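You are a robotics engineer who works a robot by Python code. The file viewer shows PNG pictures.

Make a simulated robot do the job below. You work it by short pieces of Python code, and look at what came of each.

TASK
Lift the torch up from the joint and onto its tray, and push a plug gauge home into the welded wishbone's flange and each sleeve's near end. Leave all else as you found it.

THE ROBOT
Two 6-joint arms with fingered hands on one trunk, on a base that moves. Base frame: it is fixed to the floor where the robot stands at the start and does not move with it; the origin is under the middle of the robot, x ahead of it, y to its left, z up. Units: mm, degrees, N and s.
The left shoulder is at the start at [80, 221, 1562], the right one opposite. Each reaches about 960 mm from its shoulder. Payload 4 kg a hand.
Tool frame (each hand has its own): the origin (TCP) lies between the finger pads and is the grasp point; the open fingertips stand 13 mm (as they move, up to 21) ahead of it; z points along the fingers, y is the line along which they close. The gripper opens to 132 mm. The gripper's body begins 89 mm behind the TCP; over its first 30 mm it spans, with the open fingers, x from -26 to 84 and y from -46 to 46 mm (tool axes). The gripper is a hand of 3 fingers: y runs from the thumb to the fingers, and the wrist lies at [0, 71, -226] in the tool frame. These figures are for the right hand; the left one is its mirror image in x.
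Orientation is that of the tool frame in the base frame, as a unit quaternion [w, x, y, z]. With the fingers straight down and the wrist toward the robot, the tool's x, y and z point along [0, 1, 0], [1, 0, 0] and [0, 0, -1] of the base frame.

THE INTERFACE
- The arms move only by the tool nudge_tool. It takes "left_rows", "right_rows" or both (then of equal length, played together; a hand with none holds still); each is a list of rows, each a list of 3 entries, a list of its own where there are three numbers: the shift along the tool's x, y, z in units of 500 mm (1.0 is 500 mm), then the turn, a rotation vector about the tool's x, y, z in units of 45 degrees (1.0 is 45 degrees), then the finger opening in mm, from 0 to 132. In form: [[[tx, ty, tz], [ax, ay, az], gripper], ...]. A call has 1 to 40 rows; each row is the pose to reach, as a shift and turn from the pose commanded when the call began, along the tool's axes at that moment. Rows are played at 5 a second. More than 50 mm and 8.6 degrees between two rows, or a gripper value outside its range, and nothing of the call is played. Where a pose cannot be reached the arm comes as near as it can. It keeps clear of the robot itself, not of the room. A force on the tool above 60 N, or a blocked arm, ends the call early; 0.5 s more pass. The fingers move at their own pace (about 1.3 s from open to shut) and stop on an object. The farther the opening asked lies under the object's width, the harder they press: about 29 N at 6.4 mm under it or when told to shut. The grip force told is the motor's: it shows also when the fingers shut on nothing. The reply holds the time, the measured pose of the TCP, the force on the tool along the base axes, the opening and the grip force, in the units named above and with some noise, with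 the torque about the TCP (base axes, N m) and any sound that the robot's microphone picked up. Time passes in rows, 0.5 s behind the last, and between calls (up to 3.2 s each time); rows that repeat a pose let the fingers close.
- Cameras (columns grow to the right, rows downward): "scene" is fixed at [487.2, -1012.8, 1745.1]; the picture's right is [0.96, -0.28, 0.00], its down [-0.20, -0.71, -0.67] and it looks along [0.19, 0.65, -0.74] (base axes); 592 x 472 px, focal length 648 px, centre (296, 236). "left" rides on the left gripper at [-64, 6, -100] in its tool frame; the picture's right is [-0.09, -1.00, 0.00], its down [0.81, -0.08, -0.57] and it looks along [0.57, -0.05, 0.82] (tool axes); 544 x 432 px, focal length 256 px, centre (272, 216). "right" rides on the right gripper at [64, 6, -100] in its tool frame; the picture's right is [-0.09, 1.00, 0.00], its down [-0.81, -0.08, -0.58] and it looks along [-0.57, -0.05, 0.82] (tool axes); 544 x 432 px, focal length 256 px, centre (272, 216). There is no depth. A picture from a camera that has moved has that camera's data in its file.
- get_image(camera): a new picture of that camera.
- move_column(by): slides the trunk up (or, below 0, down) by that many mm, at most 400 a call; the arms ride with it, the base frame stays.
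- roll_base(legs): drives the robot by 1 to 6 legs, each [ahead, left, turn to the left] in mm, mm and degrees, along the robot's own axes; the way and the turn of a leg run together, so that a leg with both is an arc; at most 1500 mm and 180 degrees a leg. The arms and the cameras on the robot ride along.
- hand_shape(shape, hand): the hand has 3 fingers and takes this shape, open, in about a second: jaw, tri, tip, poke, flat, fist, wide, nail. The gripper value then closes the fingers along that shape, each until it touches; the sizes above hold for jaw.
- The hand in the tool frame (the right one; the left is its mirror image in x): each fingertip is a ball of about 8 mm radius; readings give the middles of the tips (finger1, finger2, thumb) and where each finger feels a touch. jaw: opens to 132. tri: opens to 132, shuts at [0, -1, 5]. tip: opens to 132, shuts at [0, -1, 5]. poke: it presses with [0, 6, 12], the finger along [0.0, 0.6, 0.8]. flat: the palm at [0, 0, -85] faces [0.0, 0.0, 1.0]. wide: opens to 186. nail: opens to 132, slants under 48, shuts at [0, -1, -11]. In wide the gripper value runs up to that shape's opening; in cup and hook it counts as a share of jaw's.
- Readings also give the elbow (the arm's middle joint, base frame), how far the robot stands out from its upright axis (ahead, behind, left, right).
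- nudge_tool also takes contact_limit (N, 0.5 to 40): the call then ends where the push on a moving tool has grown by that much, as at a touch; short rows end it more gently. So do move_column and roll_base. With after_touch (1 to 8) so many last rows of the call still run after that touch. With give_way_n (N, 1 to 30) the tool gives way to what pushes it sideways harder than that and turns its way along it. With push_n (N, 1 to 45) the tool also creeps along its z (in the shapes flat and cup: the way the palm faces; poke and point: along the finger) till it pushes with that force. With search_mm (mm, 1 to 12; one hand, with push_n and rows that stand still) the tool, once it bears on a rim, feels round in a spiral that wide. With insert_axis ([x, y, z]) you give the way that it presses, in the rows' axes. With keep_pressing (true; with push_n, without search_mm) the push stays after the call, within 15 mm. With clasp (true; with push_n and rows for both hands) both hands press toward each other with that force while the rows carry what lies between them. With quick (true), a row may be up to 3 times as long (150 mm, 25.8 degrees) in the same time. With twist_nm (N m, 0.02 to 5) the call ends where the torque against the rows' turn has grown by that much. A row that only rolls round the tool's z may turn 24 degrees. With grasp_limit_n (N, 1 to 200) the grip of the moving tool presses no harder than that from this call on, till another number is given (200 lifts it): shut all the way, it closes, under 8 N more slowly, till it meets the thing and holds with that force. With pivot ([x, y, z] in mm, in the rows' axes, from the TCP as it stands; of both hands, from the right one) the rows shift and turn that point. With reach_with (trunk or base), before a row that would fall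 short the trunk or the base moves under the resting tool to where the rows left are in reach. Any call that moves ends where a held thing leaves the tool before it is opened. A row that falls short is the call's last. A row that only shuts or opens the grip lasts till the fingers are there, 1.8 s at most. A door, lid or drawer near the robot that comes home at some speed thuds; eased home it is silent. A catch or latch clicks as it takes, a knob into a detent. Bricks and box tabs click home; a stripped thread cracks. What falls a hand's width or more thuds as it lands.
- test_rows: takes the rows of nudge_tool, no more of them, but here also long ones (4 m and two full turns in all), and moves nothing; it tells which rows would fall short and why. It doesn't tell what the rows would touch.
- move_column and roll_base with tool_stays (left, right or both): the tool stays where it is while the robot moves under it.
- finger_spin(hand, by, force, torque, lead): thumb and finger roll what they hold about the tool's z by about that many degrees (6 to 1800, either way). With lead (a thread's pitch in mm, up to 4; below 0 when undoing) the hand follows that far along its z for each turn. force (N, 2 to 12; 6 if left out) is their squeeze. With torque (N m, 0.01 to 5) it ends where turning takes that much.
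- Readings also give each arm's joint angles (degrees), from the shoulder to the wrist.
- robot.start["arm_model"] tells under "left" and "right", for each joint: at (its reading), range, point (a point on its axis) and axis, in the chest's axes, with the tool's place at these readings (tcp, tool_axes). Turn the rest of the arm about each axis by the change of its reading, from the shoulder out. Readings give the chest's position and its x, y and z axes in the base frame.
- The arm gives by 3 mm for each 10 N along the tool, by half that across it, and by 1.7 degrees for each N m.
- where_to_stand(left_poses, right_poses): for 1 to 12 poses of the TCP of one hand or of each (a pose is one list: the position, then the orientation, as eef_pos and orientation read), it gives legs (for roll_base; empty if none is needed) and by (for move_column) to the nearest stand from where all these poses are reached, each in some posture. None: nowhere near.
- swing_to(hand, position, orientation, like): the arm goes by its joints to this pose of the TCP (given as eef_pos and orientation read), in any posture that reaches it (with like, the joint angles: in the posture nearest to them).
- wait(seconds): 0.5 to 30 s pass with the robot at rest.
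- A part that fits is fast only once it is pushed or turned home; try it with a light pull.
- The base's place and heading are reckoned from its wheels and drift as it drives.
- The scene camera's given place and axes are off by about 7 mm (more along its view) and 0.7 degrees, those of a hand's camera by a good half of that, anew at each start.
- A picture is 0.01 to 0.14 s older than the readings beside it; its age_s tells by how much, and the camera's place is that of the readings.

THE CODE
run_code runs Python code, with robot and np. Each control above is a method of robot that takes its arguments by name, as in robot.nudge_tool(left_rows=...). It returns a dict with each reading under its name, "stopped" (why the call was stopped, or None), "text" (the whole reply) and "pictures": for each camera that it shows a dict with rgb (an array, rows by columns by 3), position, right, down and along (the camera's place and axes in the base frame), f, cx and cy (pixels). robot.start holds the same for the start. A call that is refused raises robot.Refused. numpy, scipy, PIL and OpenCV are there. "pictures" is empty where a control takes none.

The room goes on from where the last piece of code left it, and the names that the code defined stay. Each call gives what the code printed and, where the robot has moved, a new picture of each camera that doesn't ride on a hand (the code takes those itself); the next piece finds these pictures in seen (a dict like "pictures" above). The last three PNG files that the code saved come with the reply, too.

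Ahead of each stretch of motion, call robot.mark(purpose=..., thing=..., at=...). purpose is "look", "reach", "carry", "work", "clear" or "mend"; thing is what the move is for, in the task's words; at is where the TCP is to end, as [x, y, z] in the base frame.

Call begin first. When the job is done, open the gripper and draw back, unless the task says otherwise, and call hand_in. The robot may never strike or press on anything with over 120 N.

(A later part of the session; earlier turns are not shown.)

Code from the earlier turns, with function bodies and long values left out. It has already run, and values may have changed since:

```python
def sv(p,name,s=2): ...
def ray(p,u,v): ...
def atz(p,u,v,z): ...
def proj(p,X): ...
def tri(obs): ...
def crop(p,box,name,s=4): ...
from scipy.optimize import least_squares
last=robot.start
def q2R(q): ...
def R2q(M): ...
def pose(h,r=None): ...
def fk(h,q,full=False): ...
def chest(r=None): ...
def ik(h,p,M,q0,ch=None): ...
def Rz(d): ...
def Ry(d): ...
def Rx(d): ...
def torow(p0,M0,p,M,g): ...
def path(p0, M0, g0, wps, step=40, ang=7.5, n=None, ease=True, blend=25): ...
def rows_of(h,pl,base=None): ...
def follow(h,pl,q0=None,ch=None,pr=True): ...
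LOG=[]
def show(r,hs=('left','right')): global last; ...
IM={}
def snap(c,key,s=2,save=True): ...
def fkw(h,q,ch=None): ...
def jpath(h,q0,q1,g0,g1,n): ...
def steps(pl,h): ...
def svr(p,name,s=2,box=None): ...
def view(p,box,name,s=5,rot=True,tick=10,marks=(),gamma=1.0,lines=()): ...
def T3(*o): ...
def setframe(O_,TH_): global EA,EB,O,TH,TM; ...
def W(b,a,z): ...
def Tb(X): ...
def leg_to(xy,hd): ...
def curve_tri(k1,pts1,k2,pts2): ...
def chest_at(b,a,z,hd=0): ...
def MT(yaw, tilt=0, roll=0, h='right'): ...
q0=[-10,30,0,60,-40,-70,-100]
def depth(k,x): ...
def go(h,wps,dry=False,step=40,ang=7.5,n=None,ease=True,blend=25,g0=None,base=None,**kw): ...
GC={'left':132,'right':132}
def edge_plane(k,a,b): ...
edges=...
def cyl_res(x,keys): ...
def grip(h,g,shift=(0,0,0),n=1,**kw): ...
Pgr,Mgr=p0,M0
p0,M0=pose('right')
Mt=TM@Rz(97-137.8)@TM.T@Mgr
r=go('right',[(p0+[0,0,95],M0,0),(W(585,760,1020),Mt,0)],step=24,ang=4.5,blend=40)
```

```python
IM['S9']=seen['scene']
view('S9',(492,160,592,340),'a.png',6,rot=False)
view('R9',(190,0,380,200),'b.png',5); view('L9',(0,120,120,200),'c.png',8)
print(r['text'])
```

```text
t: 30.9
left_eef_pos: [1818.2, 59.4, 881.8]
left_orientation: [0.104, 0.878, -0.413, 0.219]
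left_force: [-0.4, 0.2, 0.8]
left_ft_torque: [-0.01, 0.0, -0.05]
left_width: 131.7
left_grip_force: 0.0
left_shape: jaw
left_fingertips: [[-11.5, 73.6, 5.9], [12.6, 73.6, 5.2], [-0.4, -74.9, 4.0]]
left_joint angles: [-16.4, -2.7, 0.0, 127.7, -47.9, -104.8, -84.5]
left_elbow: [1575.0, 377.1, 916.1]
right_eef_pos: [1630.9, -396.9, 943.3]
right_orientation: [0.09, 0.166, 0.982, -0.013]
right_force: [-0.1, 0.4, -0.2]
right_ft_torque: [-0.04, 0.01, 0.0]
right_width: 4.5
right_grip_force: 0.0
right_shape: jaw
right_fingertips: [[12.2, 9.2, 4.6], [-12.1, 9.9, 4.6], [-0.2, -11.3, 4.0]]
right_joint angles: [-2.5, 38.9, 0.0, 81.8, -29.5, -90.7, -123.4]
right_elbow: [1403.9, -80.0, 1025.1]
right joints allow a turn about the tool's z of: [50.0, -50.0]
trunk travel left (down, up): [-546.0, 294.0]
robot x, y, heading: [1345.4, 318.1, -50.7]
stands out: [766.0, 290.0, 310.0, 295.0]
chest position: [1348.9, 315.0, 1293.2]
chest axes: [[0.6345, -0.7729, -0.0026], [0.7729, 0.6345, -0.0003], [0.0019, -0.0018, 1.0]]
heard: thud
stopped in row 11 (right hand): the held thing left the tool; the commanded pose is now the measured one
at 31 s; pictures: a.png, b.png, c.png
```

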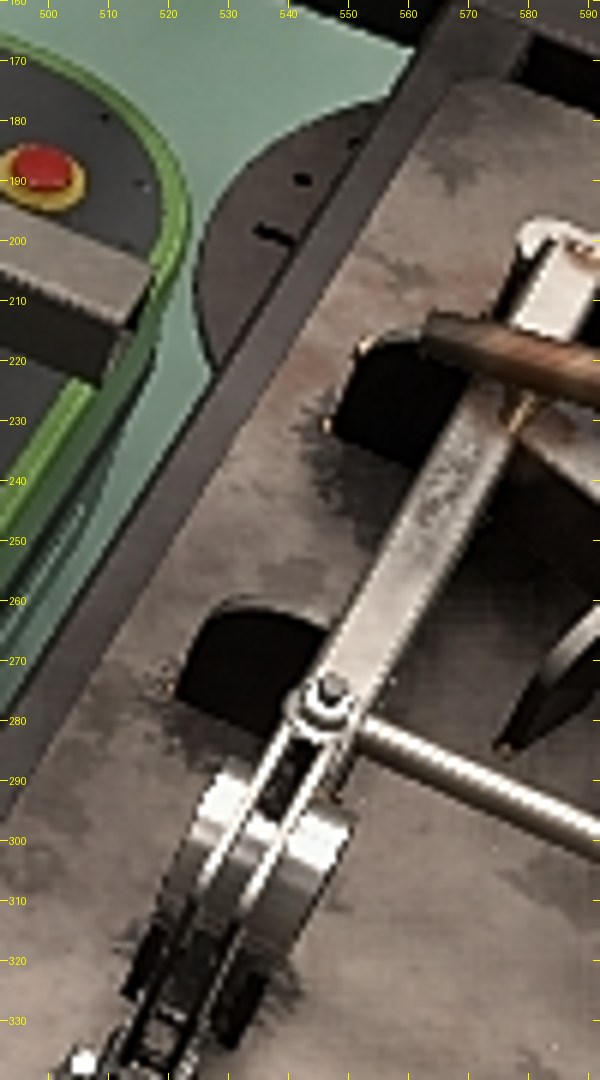

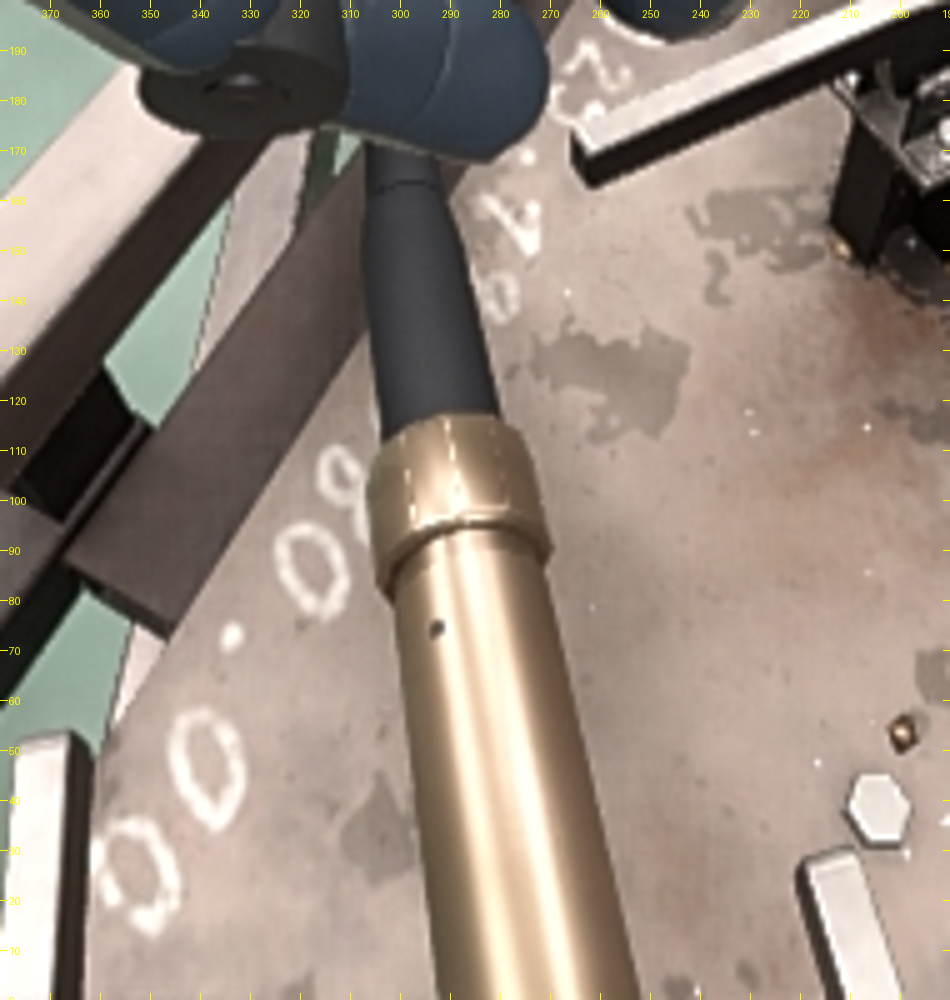

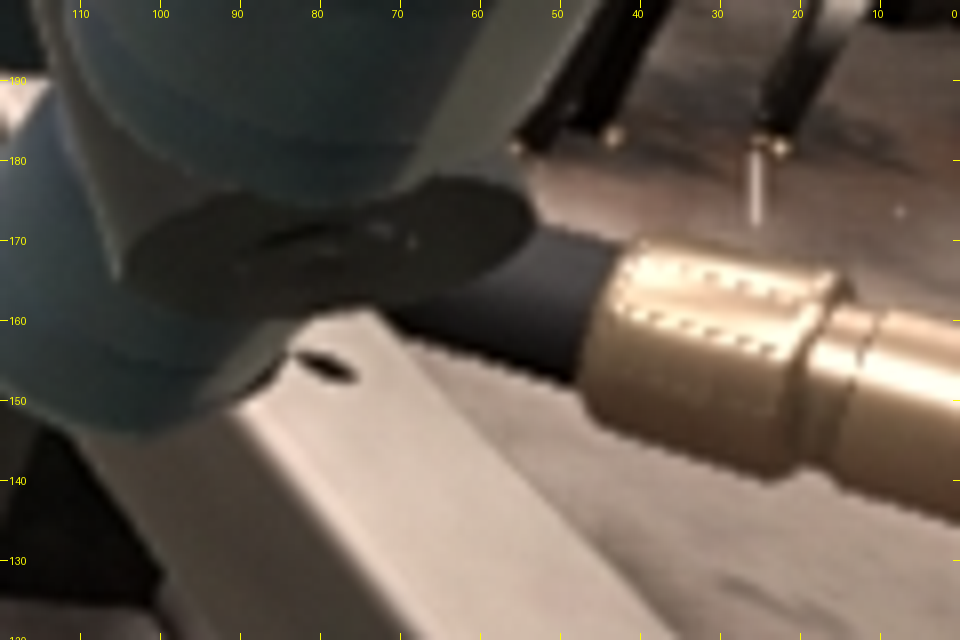

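```python
for o in ([('R9',287.5,87),('L9',19,153)],[('R9',292.7,74.3),('L9',10,159)],[('R9',299.5,160),('L9',80,168)]):
    x,e=T3(*o); print(Tb(x),e)
edges['R9']=[(301,78),(292.5,2),(270.3,82),(252.3,2)]
edges['L9']=[(12,161.8),(1,160.6),(12,138.5),(1,135)]
def cyl2(x,keys,rad=18.6):
    c=W(570,x[0],x[1]); d=TM@np.array([1,x[2],x[3]]); d/=np.linalg.norm(d)
    res=[]
    for k in keys:
        for u,v in edges[k]:
            o,r_=ray(IM[k],u,v); n=np.cross(d,r_); n/=np.linalg.norm(n); res.append(abs((o-c)@n)-rad)
    return res
for keys in (['R9'],['R9','L9']):
    s=least_squares(cyl2,[890,700,.9,-.2],args=(keys,)); print(np.round(s.x,2).tolist(),s.fun)
for z in (760,780,800,820): print(Tb(atz(IM['S9'],563,215,z)))
for k,u,v,z in [('R9',370,53,765),('R9',214,30,765),('R9',204.5,38,660),('R9',415.3,105,720)]: print(Tb(atz(IM[k],u,v,z)))
```

```text
[602.6 904.8 681.1] [array([-0.2, -1.8]), array([1.3, 1.1])]
[588.6 903.6 698.3] [array([0.3, 4.3]), array([-3.1, -2.3])]
[676.3 966.1 670.7] [array([ -0.7, -14. ]), array([ 7.2, 10.4])]
[877.44, 701.9, 0.8, -0.34] [ 0.  0. -0. -0.]
[877.51, 692.06, 0.8, -0.46] [ 0.7  0.4  0.9  0.3 -0.4  0.8 -0.4  0.9]
[254.2 700.3 760. ]
[255.7 677.8 780. ]
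[257.2 655.3 800. ]
[258.8 632.8 820. ]
[524.  940.7 765. ]
[568.7 809.9 765. ]
[604.7 794.2 660. ]
[ 544.8 1046.8  720. ]
at 31 s; pictures: none, as the robot has not moved
```

```python
yaw2=90+38.7
G3=W(572,879,690)
for zc in (1250,1220,1200):
    for tl in (-12,-6):
        print(zc,tl,*ik('right',G3+[0,0,-8],MT(yaw2,tl),last['right_joint angles'],chest_at(-150,1101,zc)))
    print('  tray',*ik('right',W(600,-5,750),MT(97,0),q0,chest_at(-140,350,zc)))
    print('  high',*ik('right',W(560,650,1050),MT(110,0),q0,chest_at(-150,1101,zc)))
    print('  left',*ik('left',*pose('left'),last['left_joint angles'],chest_at(-150,1101,zc)))
```

```text
1250 -12 [  -7.3   55.6    0.    12.1  -45.7  -61.2 -105.2] 8.879619257020439
1250 -6 [  -6.2   46.9    0.    29.5  -40.8  -63.4 -110.1] 3.456137159984534e-13
  tray [  5.7  53.8   0.   28.  -40.3 -75.7 -94.6] 3.394771818834398e-13
  high [  15.2   59.1    0.    69.5  -32.3 -101.  -139.5] 1.9797431152302182e-13
  left [ -16.2    2.1    0.   130.4  -49.6 -109.7  -90.8] 3.2459737658061154e-13
1220 -12 [  -7.3   52.9    0.    22.4  -43.   -67.6 -111.5] 5.190009448891708e-13
1220 -6 [  -6.2   43.7    0.    40.7  -38.5  -69.6 -115.6] 2.025250764705294e-13
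  tray [  5.7  51.4   0.   37.7 -39.3 -81.4 -99.4] 1.9079237985162477e-13
  high [  15.2   62.1    0.    68.8  -32.6 -103.  -140.8] 1.7463481780732375e-13
  left [ -16.2    5.4    0.   132.8  -51.4 -113.3  -95.5] 7.206825193635634e-12
1200 -12 [  -7.3   49.4    0.    32.7  -41.3  -72.6 -116.3] 1.5058972654201394e-13
1200 -6 [  -6.2   42.7    0.    45.9  -37.7  -72.9 -118.4] 3.6738460281648806e-13
  tray [   5.7   50.9    0.    42.2  -39.   -84.4 -101.9] 1.728573942653662e-13
  high [  15.2   64.2    0.    68.2  -32.8 -104.2 -141.6] 1.8592854537066345e-13
  left [ -16.1    7.5    0.   134.2  -52.5 -115.   -98.5] 2.733098850422869
at 31 s; pictures: none, as the robot has not moved
```

```python
robot.mark(purpose="mend",thing="torch",at=[float(x) for x in G3])
r=robot.move_column(by=-75,tool_stays='left'); show(r); print(last['chest position'])
snap('right','R10',save=False)
Mg=MT(yaw2,-9)
GC['right']=5
go('right',[(G3-Mg[:,2]*100,Mg,72)],n=7)
snap('right','R11',save=False); view('R10',(0,0,544,432),'a.png',2,tick=40); view('R11',(0,0,544,432),'b.png',2,tick=40,marks=[G3])
```

```text
t 32.7 stopped: None | base [1345.4, 318.1, -50.7]
left pos [1816.4, 59.9, 882.2] q [0.104, 0.878, -0.413, 0.219] F [1.3, 1.1, -0.4] T [0.02, 0.02, 0.02] w 131.7 gf 0.1 J [-16.4, 4.7, 0.0, 134.3, -51.6, -113.8, -95.8]
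right pos [1629.1, -397.8, 868.0] q [0.09, 0.166, 0.982, -0.013] F [0.4, 0.2, -0.1] T [0.02, -0.01, 0.0] w 0.0 gf 29.3 J [-2.5, 38.7, 0.0, 81.9, -29.4, -90.6, -123.5]
[1347.9, 315.1, 1220.1]
t 35.5 stopped: None | base [1345.4, 318.2, -50.7]
right pos [1651.3, -386.0, 787.7] q [-0.077, 0.1, 0.992, 0.009] F [0.0, -0.2, 0.0] T [0.01, -0.01, -0.02] w 70.6 gf 0.2 J [-7.9, 46.6, 0.0, 53.7, -37.7, -84.7, -126.0]
  >> right joints allow a turn about the tool's z of: [30.0, -40.0]
  table pos [585.8 889.9 787.7]  aim [584.2 888.8 788.8]
at 35 s; pictures: scene, a.png, b.png
```

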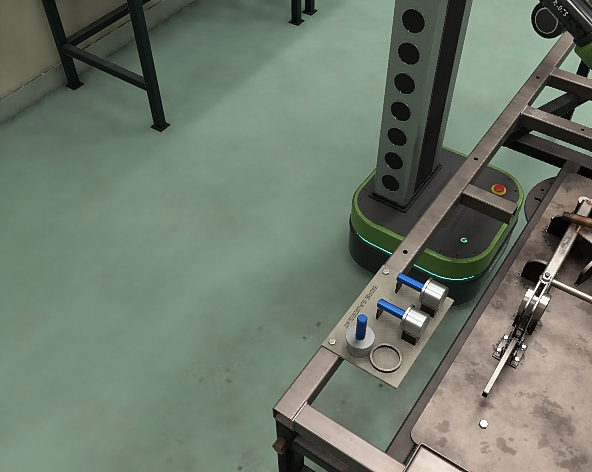

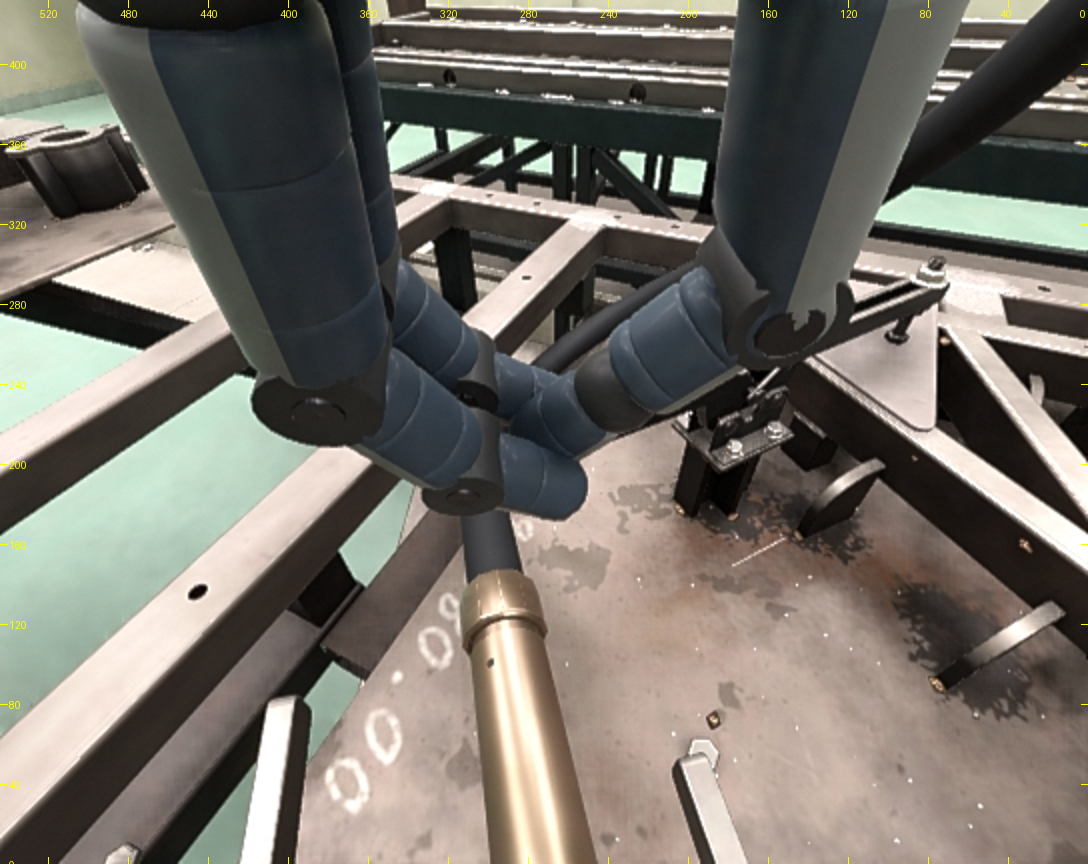

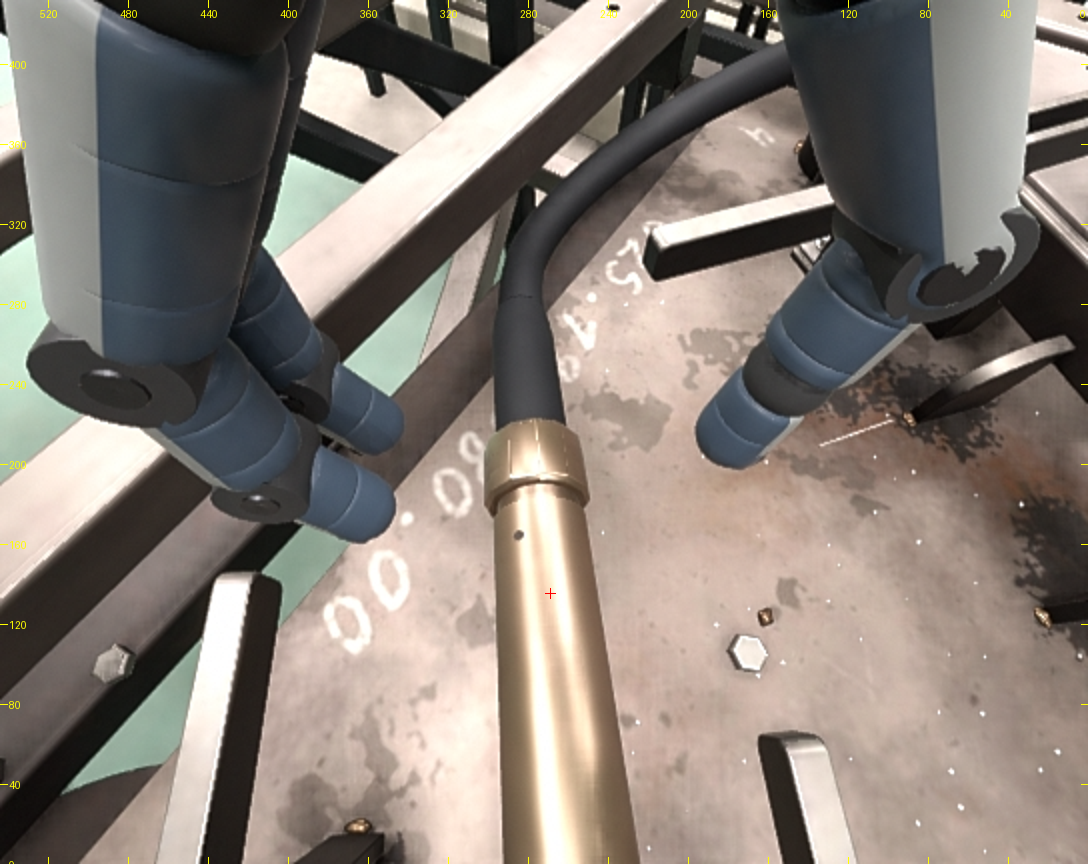

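```python
import cv2
def prof(k,v,u0,u1):
    a=IM[k]['rgb'].astype(float)[int(v),u0:u1]; return a
view('R10',(230,0,330,160),'a.png',6); view('R11',(210,0,330,240),'b.png',5)
p0,M0=pose('right')
x,e=T3(('R9',292.7,74.3),('R10',298.7,100.7),('R11',284.7,164.5)); print(Tb(x),e,M0.T@(x-p0)); dot2=x
x,e=T3(('R9',204.5,38),('R10',192,55.5),('R11',170,105.5)); print('bolt',Tb(x),e)
x,e=T3(('R9',199.7,53.3),('R10',187.3,72),('R11',161,123.5)); print('spatter',Tb(x),e)
x,e=T3(('R9',370,53.3),('R10',400,83),('R11',424.5,145)); print('cl1',Tb(x),e,M0.T@(x-p0))
x,e=T3(('R9',214,30),('R10',198,53),('R11',146,65.5)); print('cl2',Tb(x),e,M0.T@(x-p0))
x,e=T3(('R9',264,173),('R11',217.5,314)); print('cl3',Tb(x),e,M0.T@(x-p0))
```

```text
[581.9 899.4 705.9] [array([ 0.5, -0.8]), array([0.2, 0.1]), array([-1.1,  0.9])] [-15.5   9.6  80.4]
bolt [608.4 792.5 642.8] [array([ 0.1, -0.7]), array([ 0.5, -0.5]), array([-1.1,  1.2])]
spatter [628.5 790.9 638.5] [array([ 0.1, -0.8]), array([ 0.1, -0. ]), array([-0.5,  1. ])]
cl1 [523.4 938.8 768.4] [array([-0.1, -1. ]), array([0.9, 1. ]), array([-1.3,  0.3])] [14.5 77.2 22. ]
cl2 [569.3 809.1 756.7] [array([ 0.2, -1.6]), array([0.4, 0.4]), array([-1.3,  1.9])] [ 58.1 -52.5  40.4]
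cl3 [686.5 911.4 761.5] [array([0.4, 0.2]), array([-0.7, -0.4])] [-94.7 -46.7  11.6]
at 35 s; pictures: a.png, b.png
```

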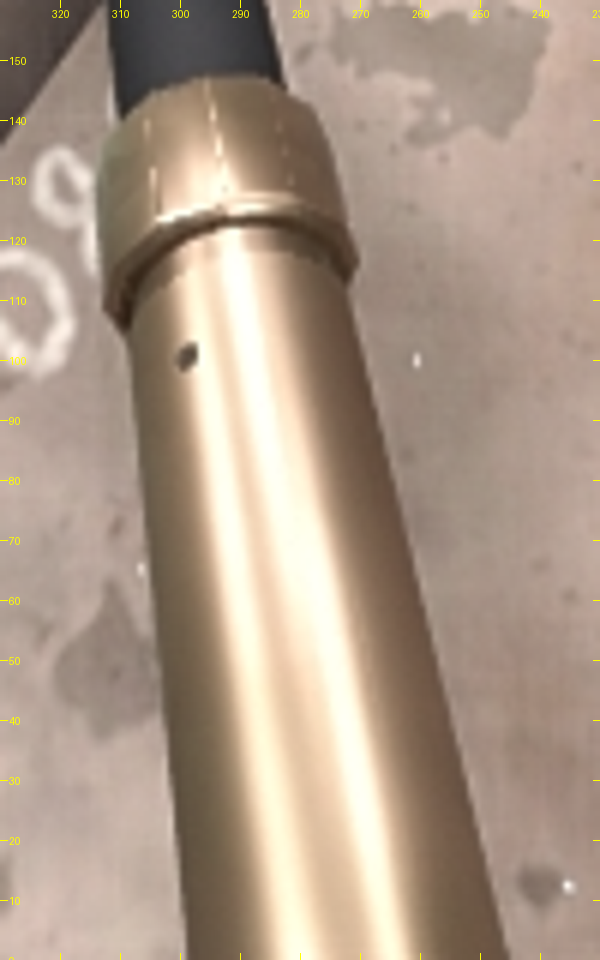

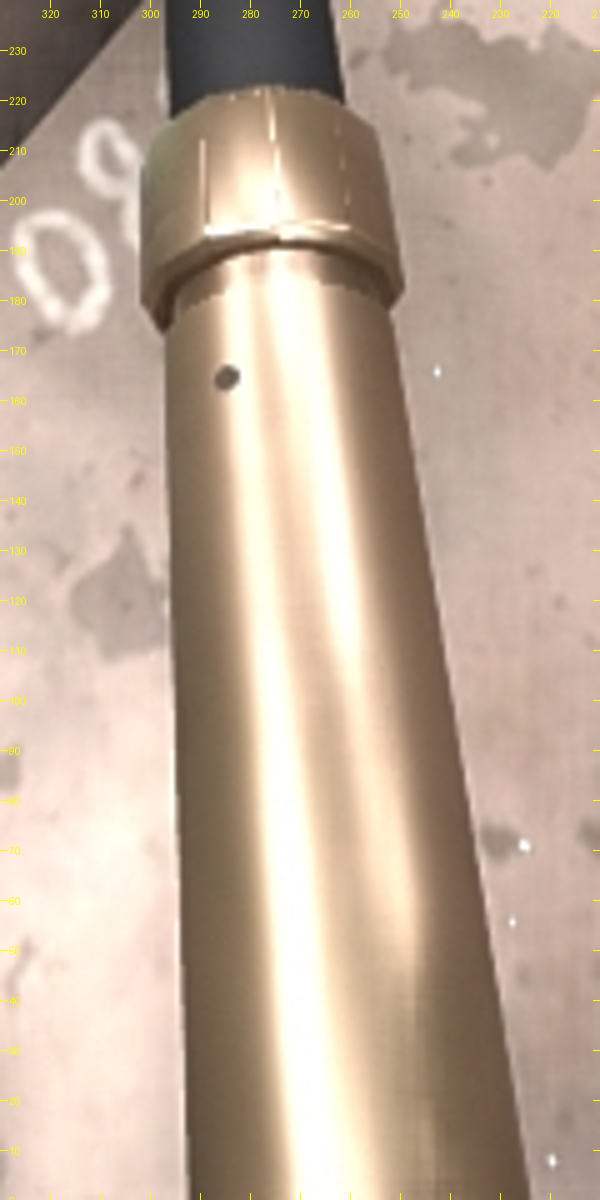

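```python
edges['R10']=[(308.3,100),(298.7,2),(271.3,105),(245.3,2)]
edges['R11']=[(297.3,165),(292.3,2),(250.7,170),(223.8,2)]
def cyl3(x,keys,rad=None):
    c=p0+M0@np.array([0,x[0],x[1]]); d=M0@np.array([1,x[2],x[3]]); d/=np.linalg.norm(d)
    res=[]
    for k in keys:
        for u,v in edges[k]:
            o,r_=ray(IM[k],u,v); n=np.cross(d,r_); n/=np.linalg.norm(n); res.append(abs((o-c)@n)-(rad or x[4]))
    return res
for keys,rad in ((['R11'],18.55),(['R9','R10','R11'],18.55),(['R9','R10','R11'],None)):
    s=least_squares(cyl3,[0,100,0,0,18.5],args=(keys,rad)); print(np.round(s.x,2).tolist(),s.fun)
# same single-view fit for the first grasp, as a check
pk,Mk=p0,M0
p0,M0=pose('right',[l for l in LOG if abs(l['t']-23.9)<.01][0])
s=least_squares(cyl3,[0,0,0,0,18.5],args=(['R6'],18.55)); print('first',np.round(s.x,2).tolist())
p0,M0=pk,Mk
```

```text
[2.04, 88.49, 0.0, -0.07, 18.5] [-0. -0. -0. -0.]
[0.88, 90.55, 0.01, -0.09, 18.5] [-0.8 -0.6  1.1  1.   0.1 -0.2 -0.2  0.7  1.4  1.  -0.9 -0.9]
[0.65, 113.05, 0.01, -0.1, 20.51] [-1.1 -1.   0.3  0.2  0.2 -0.1 -0.6  0.3  1.2  0.7  0.  -0.3]
first [0.2, -1.36, 0.02, -0.14, 18.5]
at 35 s; pictures: none, as the robot has not moved
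```

```python
p0,M0=pose('right')
G4=p0+M0@np.array([-1,2.5,106])
M4=M0@Rx(-3)
print('wrist lean y', (M0.T@(M4@np.array([0,0,-100.]))))
```

```text
wrist lean y [ -0.   -5.2 -99.9]
at 35 s; pictures: none, as the robot has not moved
```

```python
robot.mark(purpose="mend",thing="torch",at=[float(x) for x in G4])
r=go('right',[(G4-M4[:,2]*65,M4,56),(G4,M4,55)],step=18,contact_limit=8)
snap('right','R12',save=False); view('R12',(0,0,544,432),'a.png',2,tick=40); print(last['right_fingertips'])
```

```text
t 40.2 stopped: None | base [1345.4, 318.2, -50.7]
right pos [1636.9, -380.3, 682.4] q [-0.075, 0.102, 0.991, 0.034] F [0.5, -0.1, -0.1] T [-0.02, 0.03, -0.01] w 55.3 gf 0.0 J [-6.4, 47.2, 0.0, 35.3, -37.4, -71.1, -116.7]
  >> right joints allow a turn about the tool's z of: [10.0, -40.0]
  table pos [572.3 882.4 682.4]  aim [572.1 882.4 682.8]
[[12.0, 36.0, 4.4], [-12.0, 35.5, 4.8], [0.3, -37.2, 4.3]]
at 40 s; pictures: scene, a.png
```

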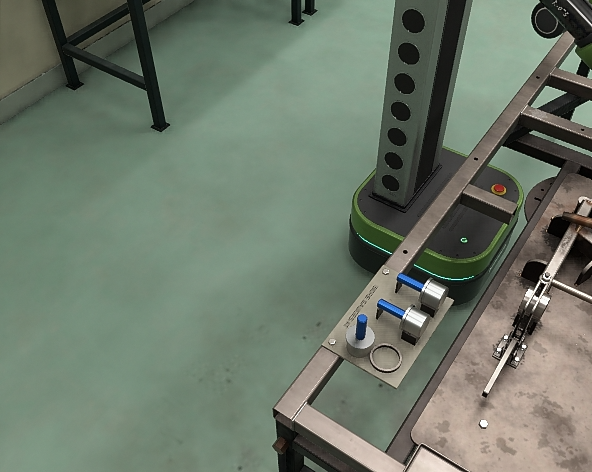

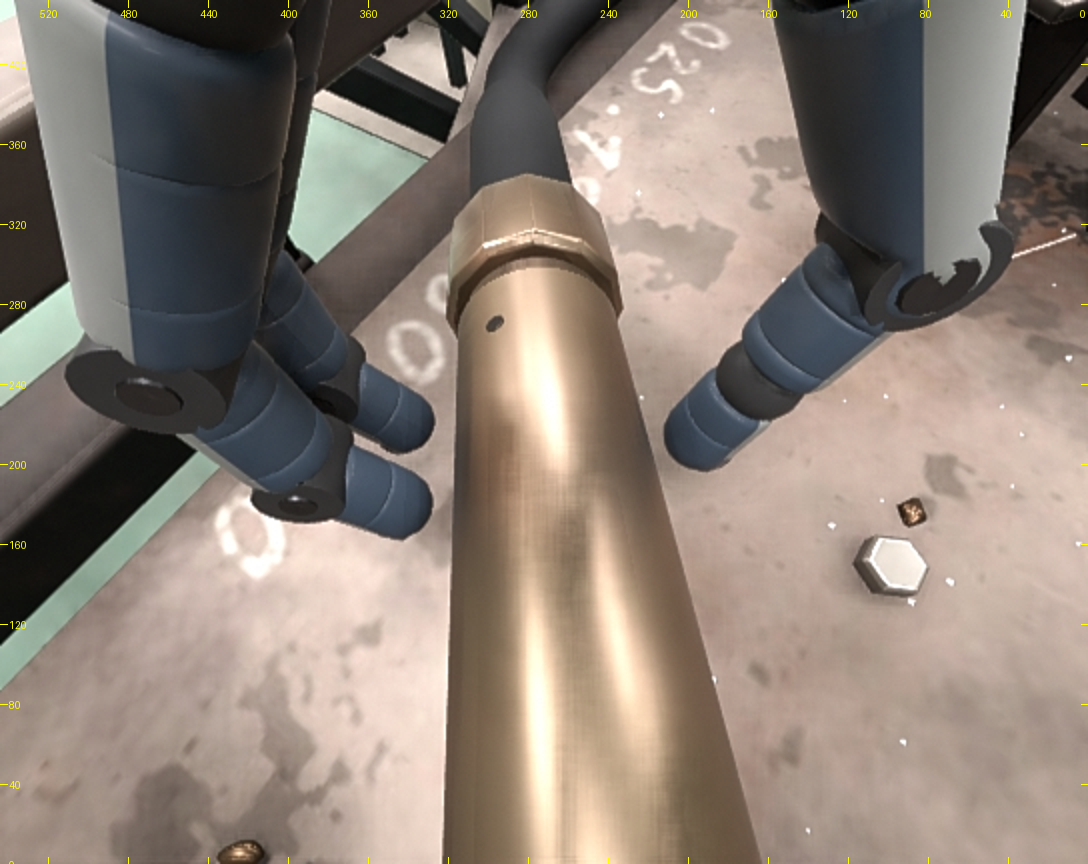

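```python
view('R12',(150,0,340,290),'a.png',4); view('R7',(150,0,340,290),'b.png',4)
edges['R12']=[(315.7,240),(323,4),(225,240),(164.5,4)]
edges['R7']=[(311.5,240),(325.5,4),(236,240),(175,4)]
p0,M0=pose('right')
s=least_squares(cyl3,[0,0,0,0,18.5],args=(['R12'],19)); print('now',np.round(s.x,2).tolist())
p0,M0=pose('right',[l for l in LOG if abs(l['t']-26.5)<.01][0])
s=least_squares(cyl3,[0,0,0,0,18.5],args=(['R7'],19)); print('first',np.round(s.x,2).tolist())
```

```text
now [-1.14, -14.25, 0.01, -0.03, 18.5]
first [-0.29, 0.18, 0.02, -0.16, 18.5]
at 40 s; pictures: a.png, b.png
```

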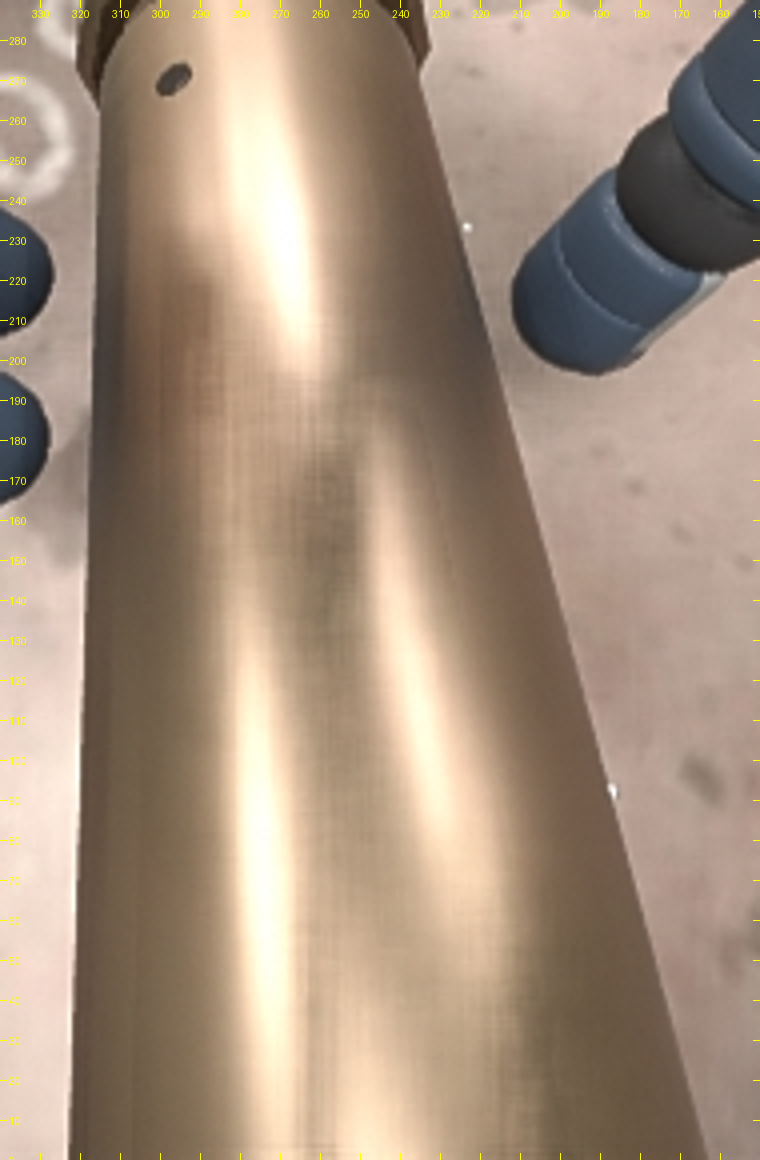

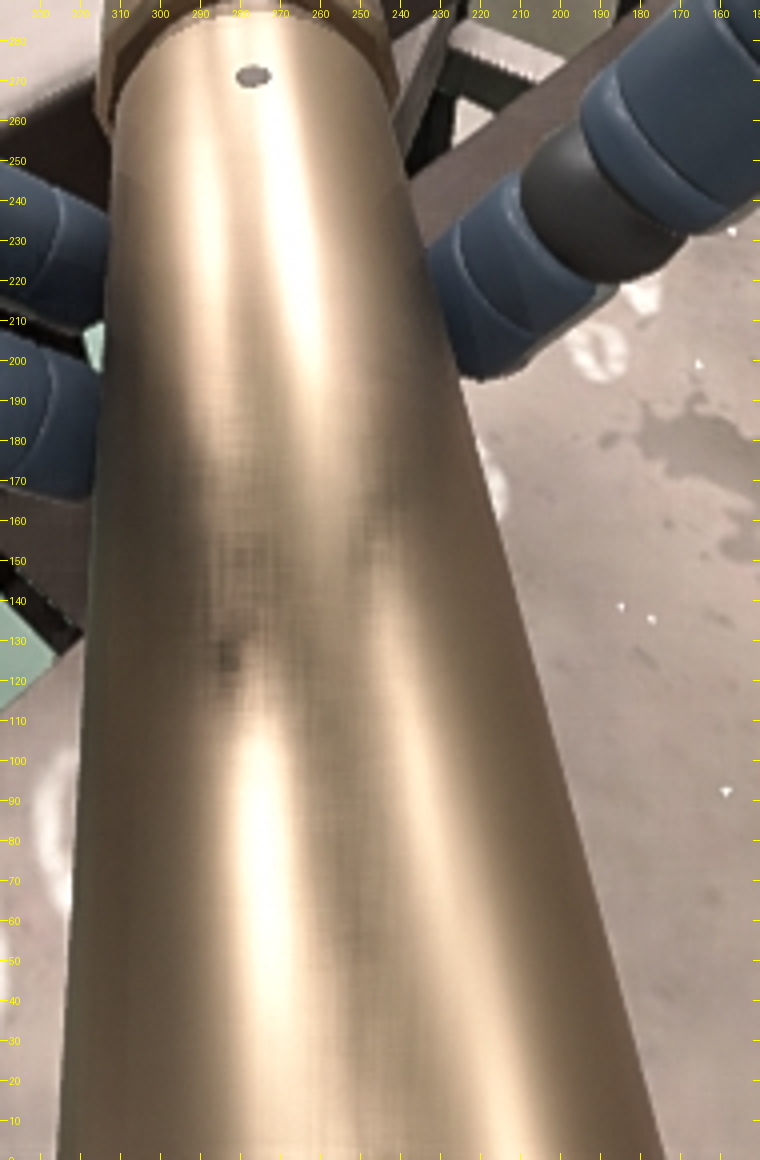

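```python
r=robot.nudge_tool(right_rows=[[[0,0,-3/500],[0,0,0],45],[[0,0,-3/500],[0,0,0],0]]); GC['right']=0; show(r,('right',)); print(r['right_fingertips'])
snap('right','R13',save=False); view('R13',(0,0,544,432),'a.png',2,tick=40)
```

```text
t 42.0 stopped: None | base [1345.4, 318.1, -50.7]
right pos [1635.4, -379.6, 681.3] q [-0.075, 0.103, 0.991, 0.036] F [-1.1, 0.9, -4.2] T [0.09, 0.02, 0.03] w 29.9 gf 29.1 J [-6.4, 46.8, 0.0, 36.1, -37.1, -71.6, -117.1]
  >> right_touch: [[11.1, 16.2, 1.9], [-11.9, 16.1, 1.6], [0.3, -16.3, -2.4]]
  >> right joints allow a turn about the tool's z of: [10.0, -40.0]
[[11.3, 19.9, 4.5], [-12.3, 21.0, 4.5], [0.5, -20.5, 1.8]]
at 42 s; pictures: scene, a.png
```

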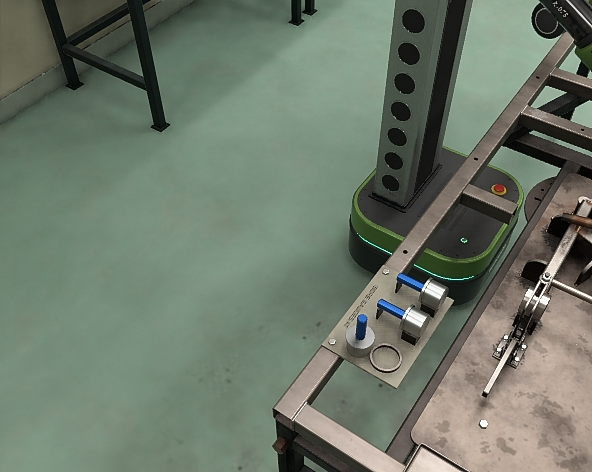

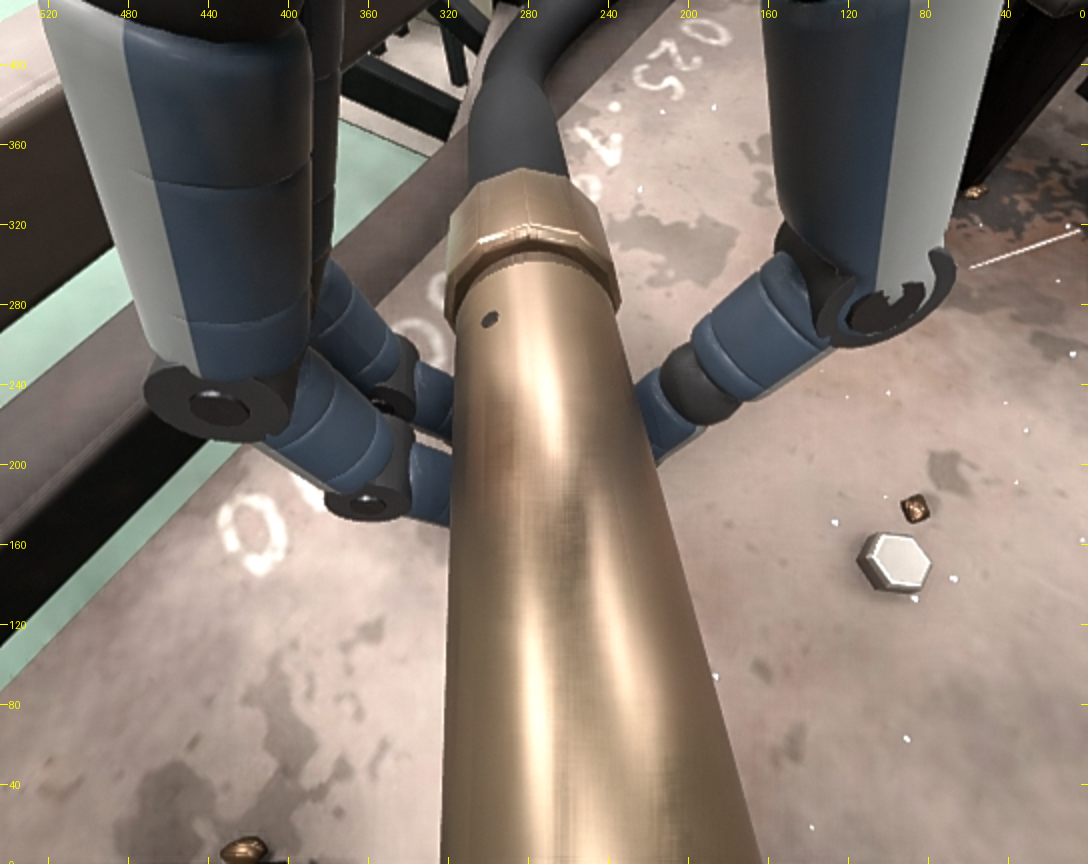

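```python
p0,M0=pose('right')
robot.mark(purpose="carry",thing="torch",at=[float(x) for x in W(600,-5,760)])
r=go('right',[(p0-M0[:,2]*60,M0,0),(p0-M0[:,2]*60+[0,0,110],M0,0)],step=16)
print(last['right_fingertips'], 'T tool',M0.T@np.array(last['right_ft_torque'])*100)
snap('right','R14',save=False); snap('left','L14',save=False); view('R14',(0,0,544,432),'a.png',2,tick=40); view('L14',(0,0,544,432),'b.png',2,tick=40)
```

```text
t 45.2 stopped: None | base [1345.4, 318.2, -50.7]
right pos [1642.8, -383.8, 852.8] q [-0.096, 0.102, 0.989, 0.041] F [-3.4, 2.0, -14.7] T [0.52, 1.14, 0.14] w 4.3 gf 29.0 J [-6.9, 50.3, 0.0, 58.3, -36.1, -94.2, -133.5]
  >> right_touch: [[9.3, 18.9, -25.3], [-13.5, 11.0, -5.8], [-2.2, -11.3, -19.3]]
  >> right joints allow a turn about the tool's z of: [50.0, -40.0]
  table pos [578.7 884.7 852.8]  aim [580.2 884.9 850.5]
[[12.2, 0.8, 1.6], [-12.7, 6.2, 3.7], [1.1, -3.0, -0.5]] T tool [-25.5 123.  -11.3]
at 45 s; pictures: scene, a.png, b.png
```

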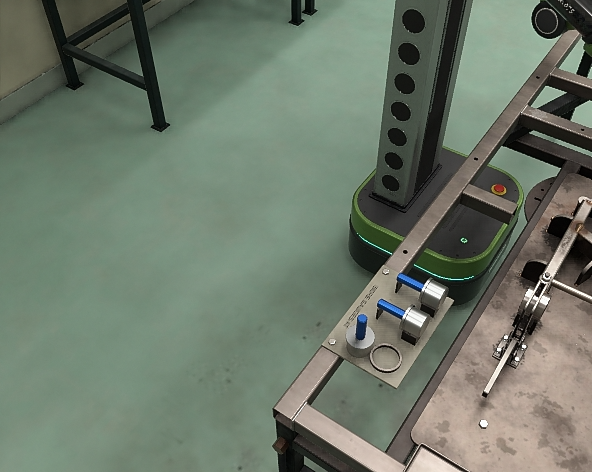

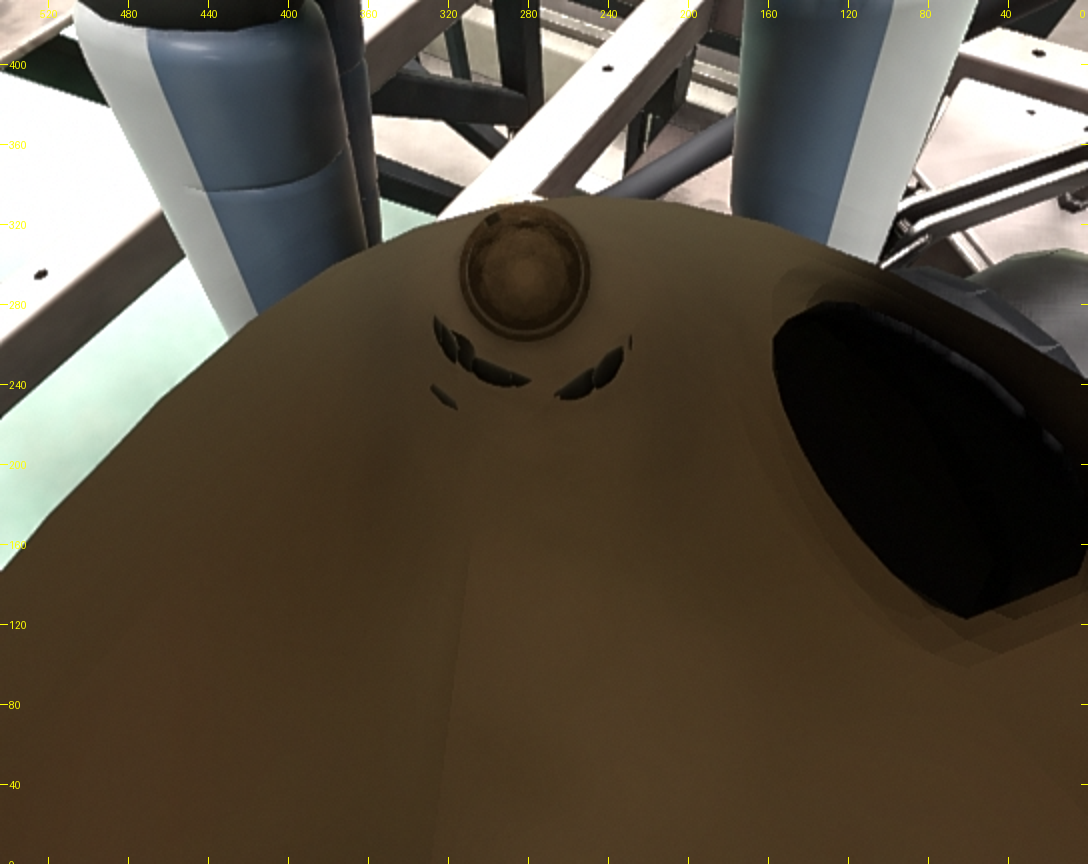

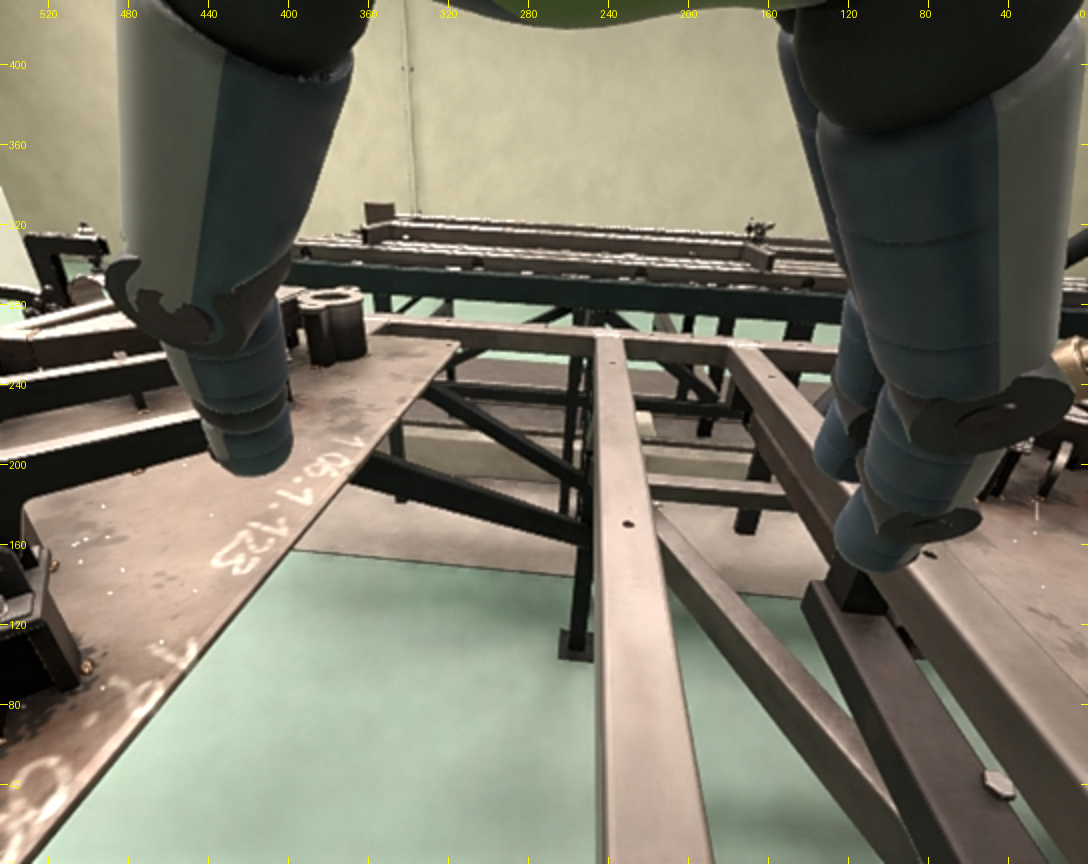

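```python
for yaw,tl,pt in ((-135,40,(320,1290,930)),(-135,30,(320,1290,930))):
    print(ik('left',W(*pt),MT(yaw,tl,h='left'),last['left_joint angles']))
robot.mark(purpose="look",thing="torch",at=[float(x) for x in W(320,1290,930)])
r=go('left',[(W(320,1290,930),MT(-135,40,h='left'),132)])
show(r,('right',)); print(last['right_fingertips'])
snap('left','L15',save=False); view('L15',(0,0,544,432),'a.png',2,tick=40); view('L15',(130,100,420,340),'b.png',4,tick=20)
```

```text
(array([   5. ,   -2.7,    0. ,  147. ,   -1.6,  -90.9, -126. ]), 13.245143357052646)
(array([  -0.8,    3.1,    0. ,  147. ,  -11.5, -102.5, -130.5]), 2.47366371509367)
rows 8 worst 13.24514335714181 q [   5.    -2.7    0.   147.    -1.6  -90.9 -126. ]
Traceback (most recent call last):
  File "code37", line 5, in <module>
    r=go('left',[(W(320,1290,930),MT(-135,40,h='left'),132)])
  File "code19", line 13, in go
    raise RuntimeError('IK')
RuntimeError: IK
at 45 s; pictures: none, as the robot has not moved
```

```python
pt=(375,1310,930)
print(ik('left',W(*pt),MT(-138,38,h='left'),last['left_joint angles']))
robot.mark(purpose="look",thing="torch",at=[float(x) for x in W(*pt)])
r=go('left',[(W(*pt),MT(-138,38,h='left'),132)])
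show(r,('right',)); print(last['right_fingertips'])
snap('left','L15',save=False); view('L15',(0,0,544,432),'a.png',2,tick=40); view('L15',(130,100,420,340),'b.png',4,tick=20)
```

```text
(array([   8.1,    5.4,    0. ,  139.5,    1.8,  -91.9, -130.8]), 2.450029038186239e-13)
t 47.6 stopped: None | base [1345.4, 318.2, -50.7]
left pos [1841.0, 44.5, 929.9] q [-0.246, -0.618, 0.715, -0.214] F [-0.3, -0.3, -0.4] T [0.0, -0.03, 0.02] w 131.7 gf 0.1 J [8.5, 5.2, 0.0, 140.1, 2.2, -92.2, -130.8]
  >> right_touch: [[9.3, 19.5, -26.2], [-13.2, 9.8, -5.2], [-1.3, -11.2, -19.2]]
  >> left joints allow a turn about the tool's z of: [40.0, -30.0]
  table pos [ 374.3 1310.1  929.9]  aim [ 375. 1310.  930.]
t 47.6 stopped: None | base [1345.4, 318.2, -50.7]
right pos [1643.1, -383.5, 853.3] q [-0.096, 0.102, 0.989, 0.041] F [-3.9, 0.9, -14.8] T [0.5, 1.14, 0.07] w 2.1 gf 28.8 J [-6.9, 50.3, 0.0, 58.4, -36.0, -94.2, -133.5]
  >> right_touch: [[9.3, 19.5, -26.2], [-13.2, 9.8, -5.2], [-1.3, -11.2, -19.2]]
  >> left joints allow a turn about the tool's z of: [40.0, -30.0]
[[11.8, 0.8, 2.0], [-12.7, 6.2, 3.7], [0.4, -3.1, 0.2]]
at 48 s; pictures: scene, a.png, b.png
```

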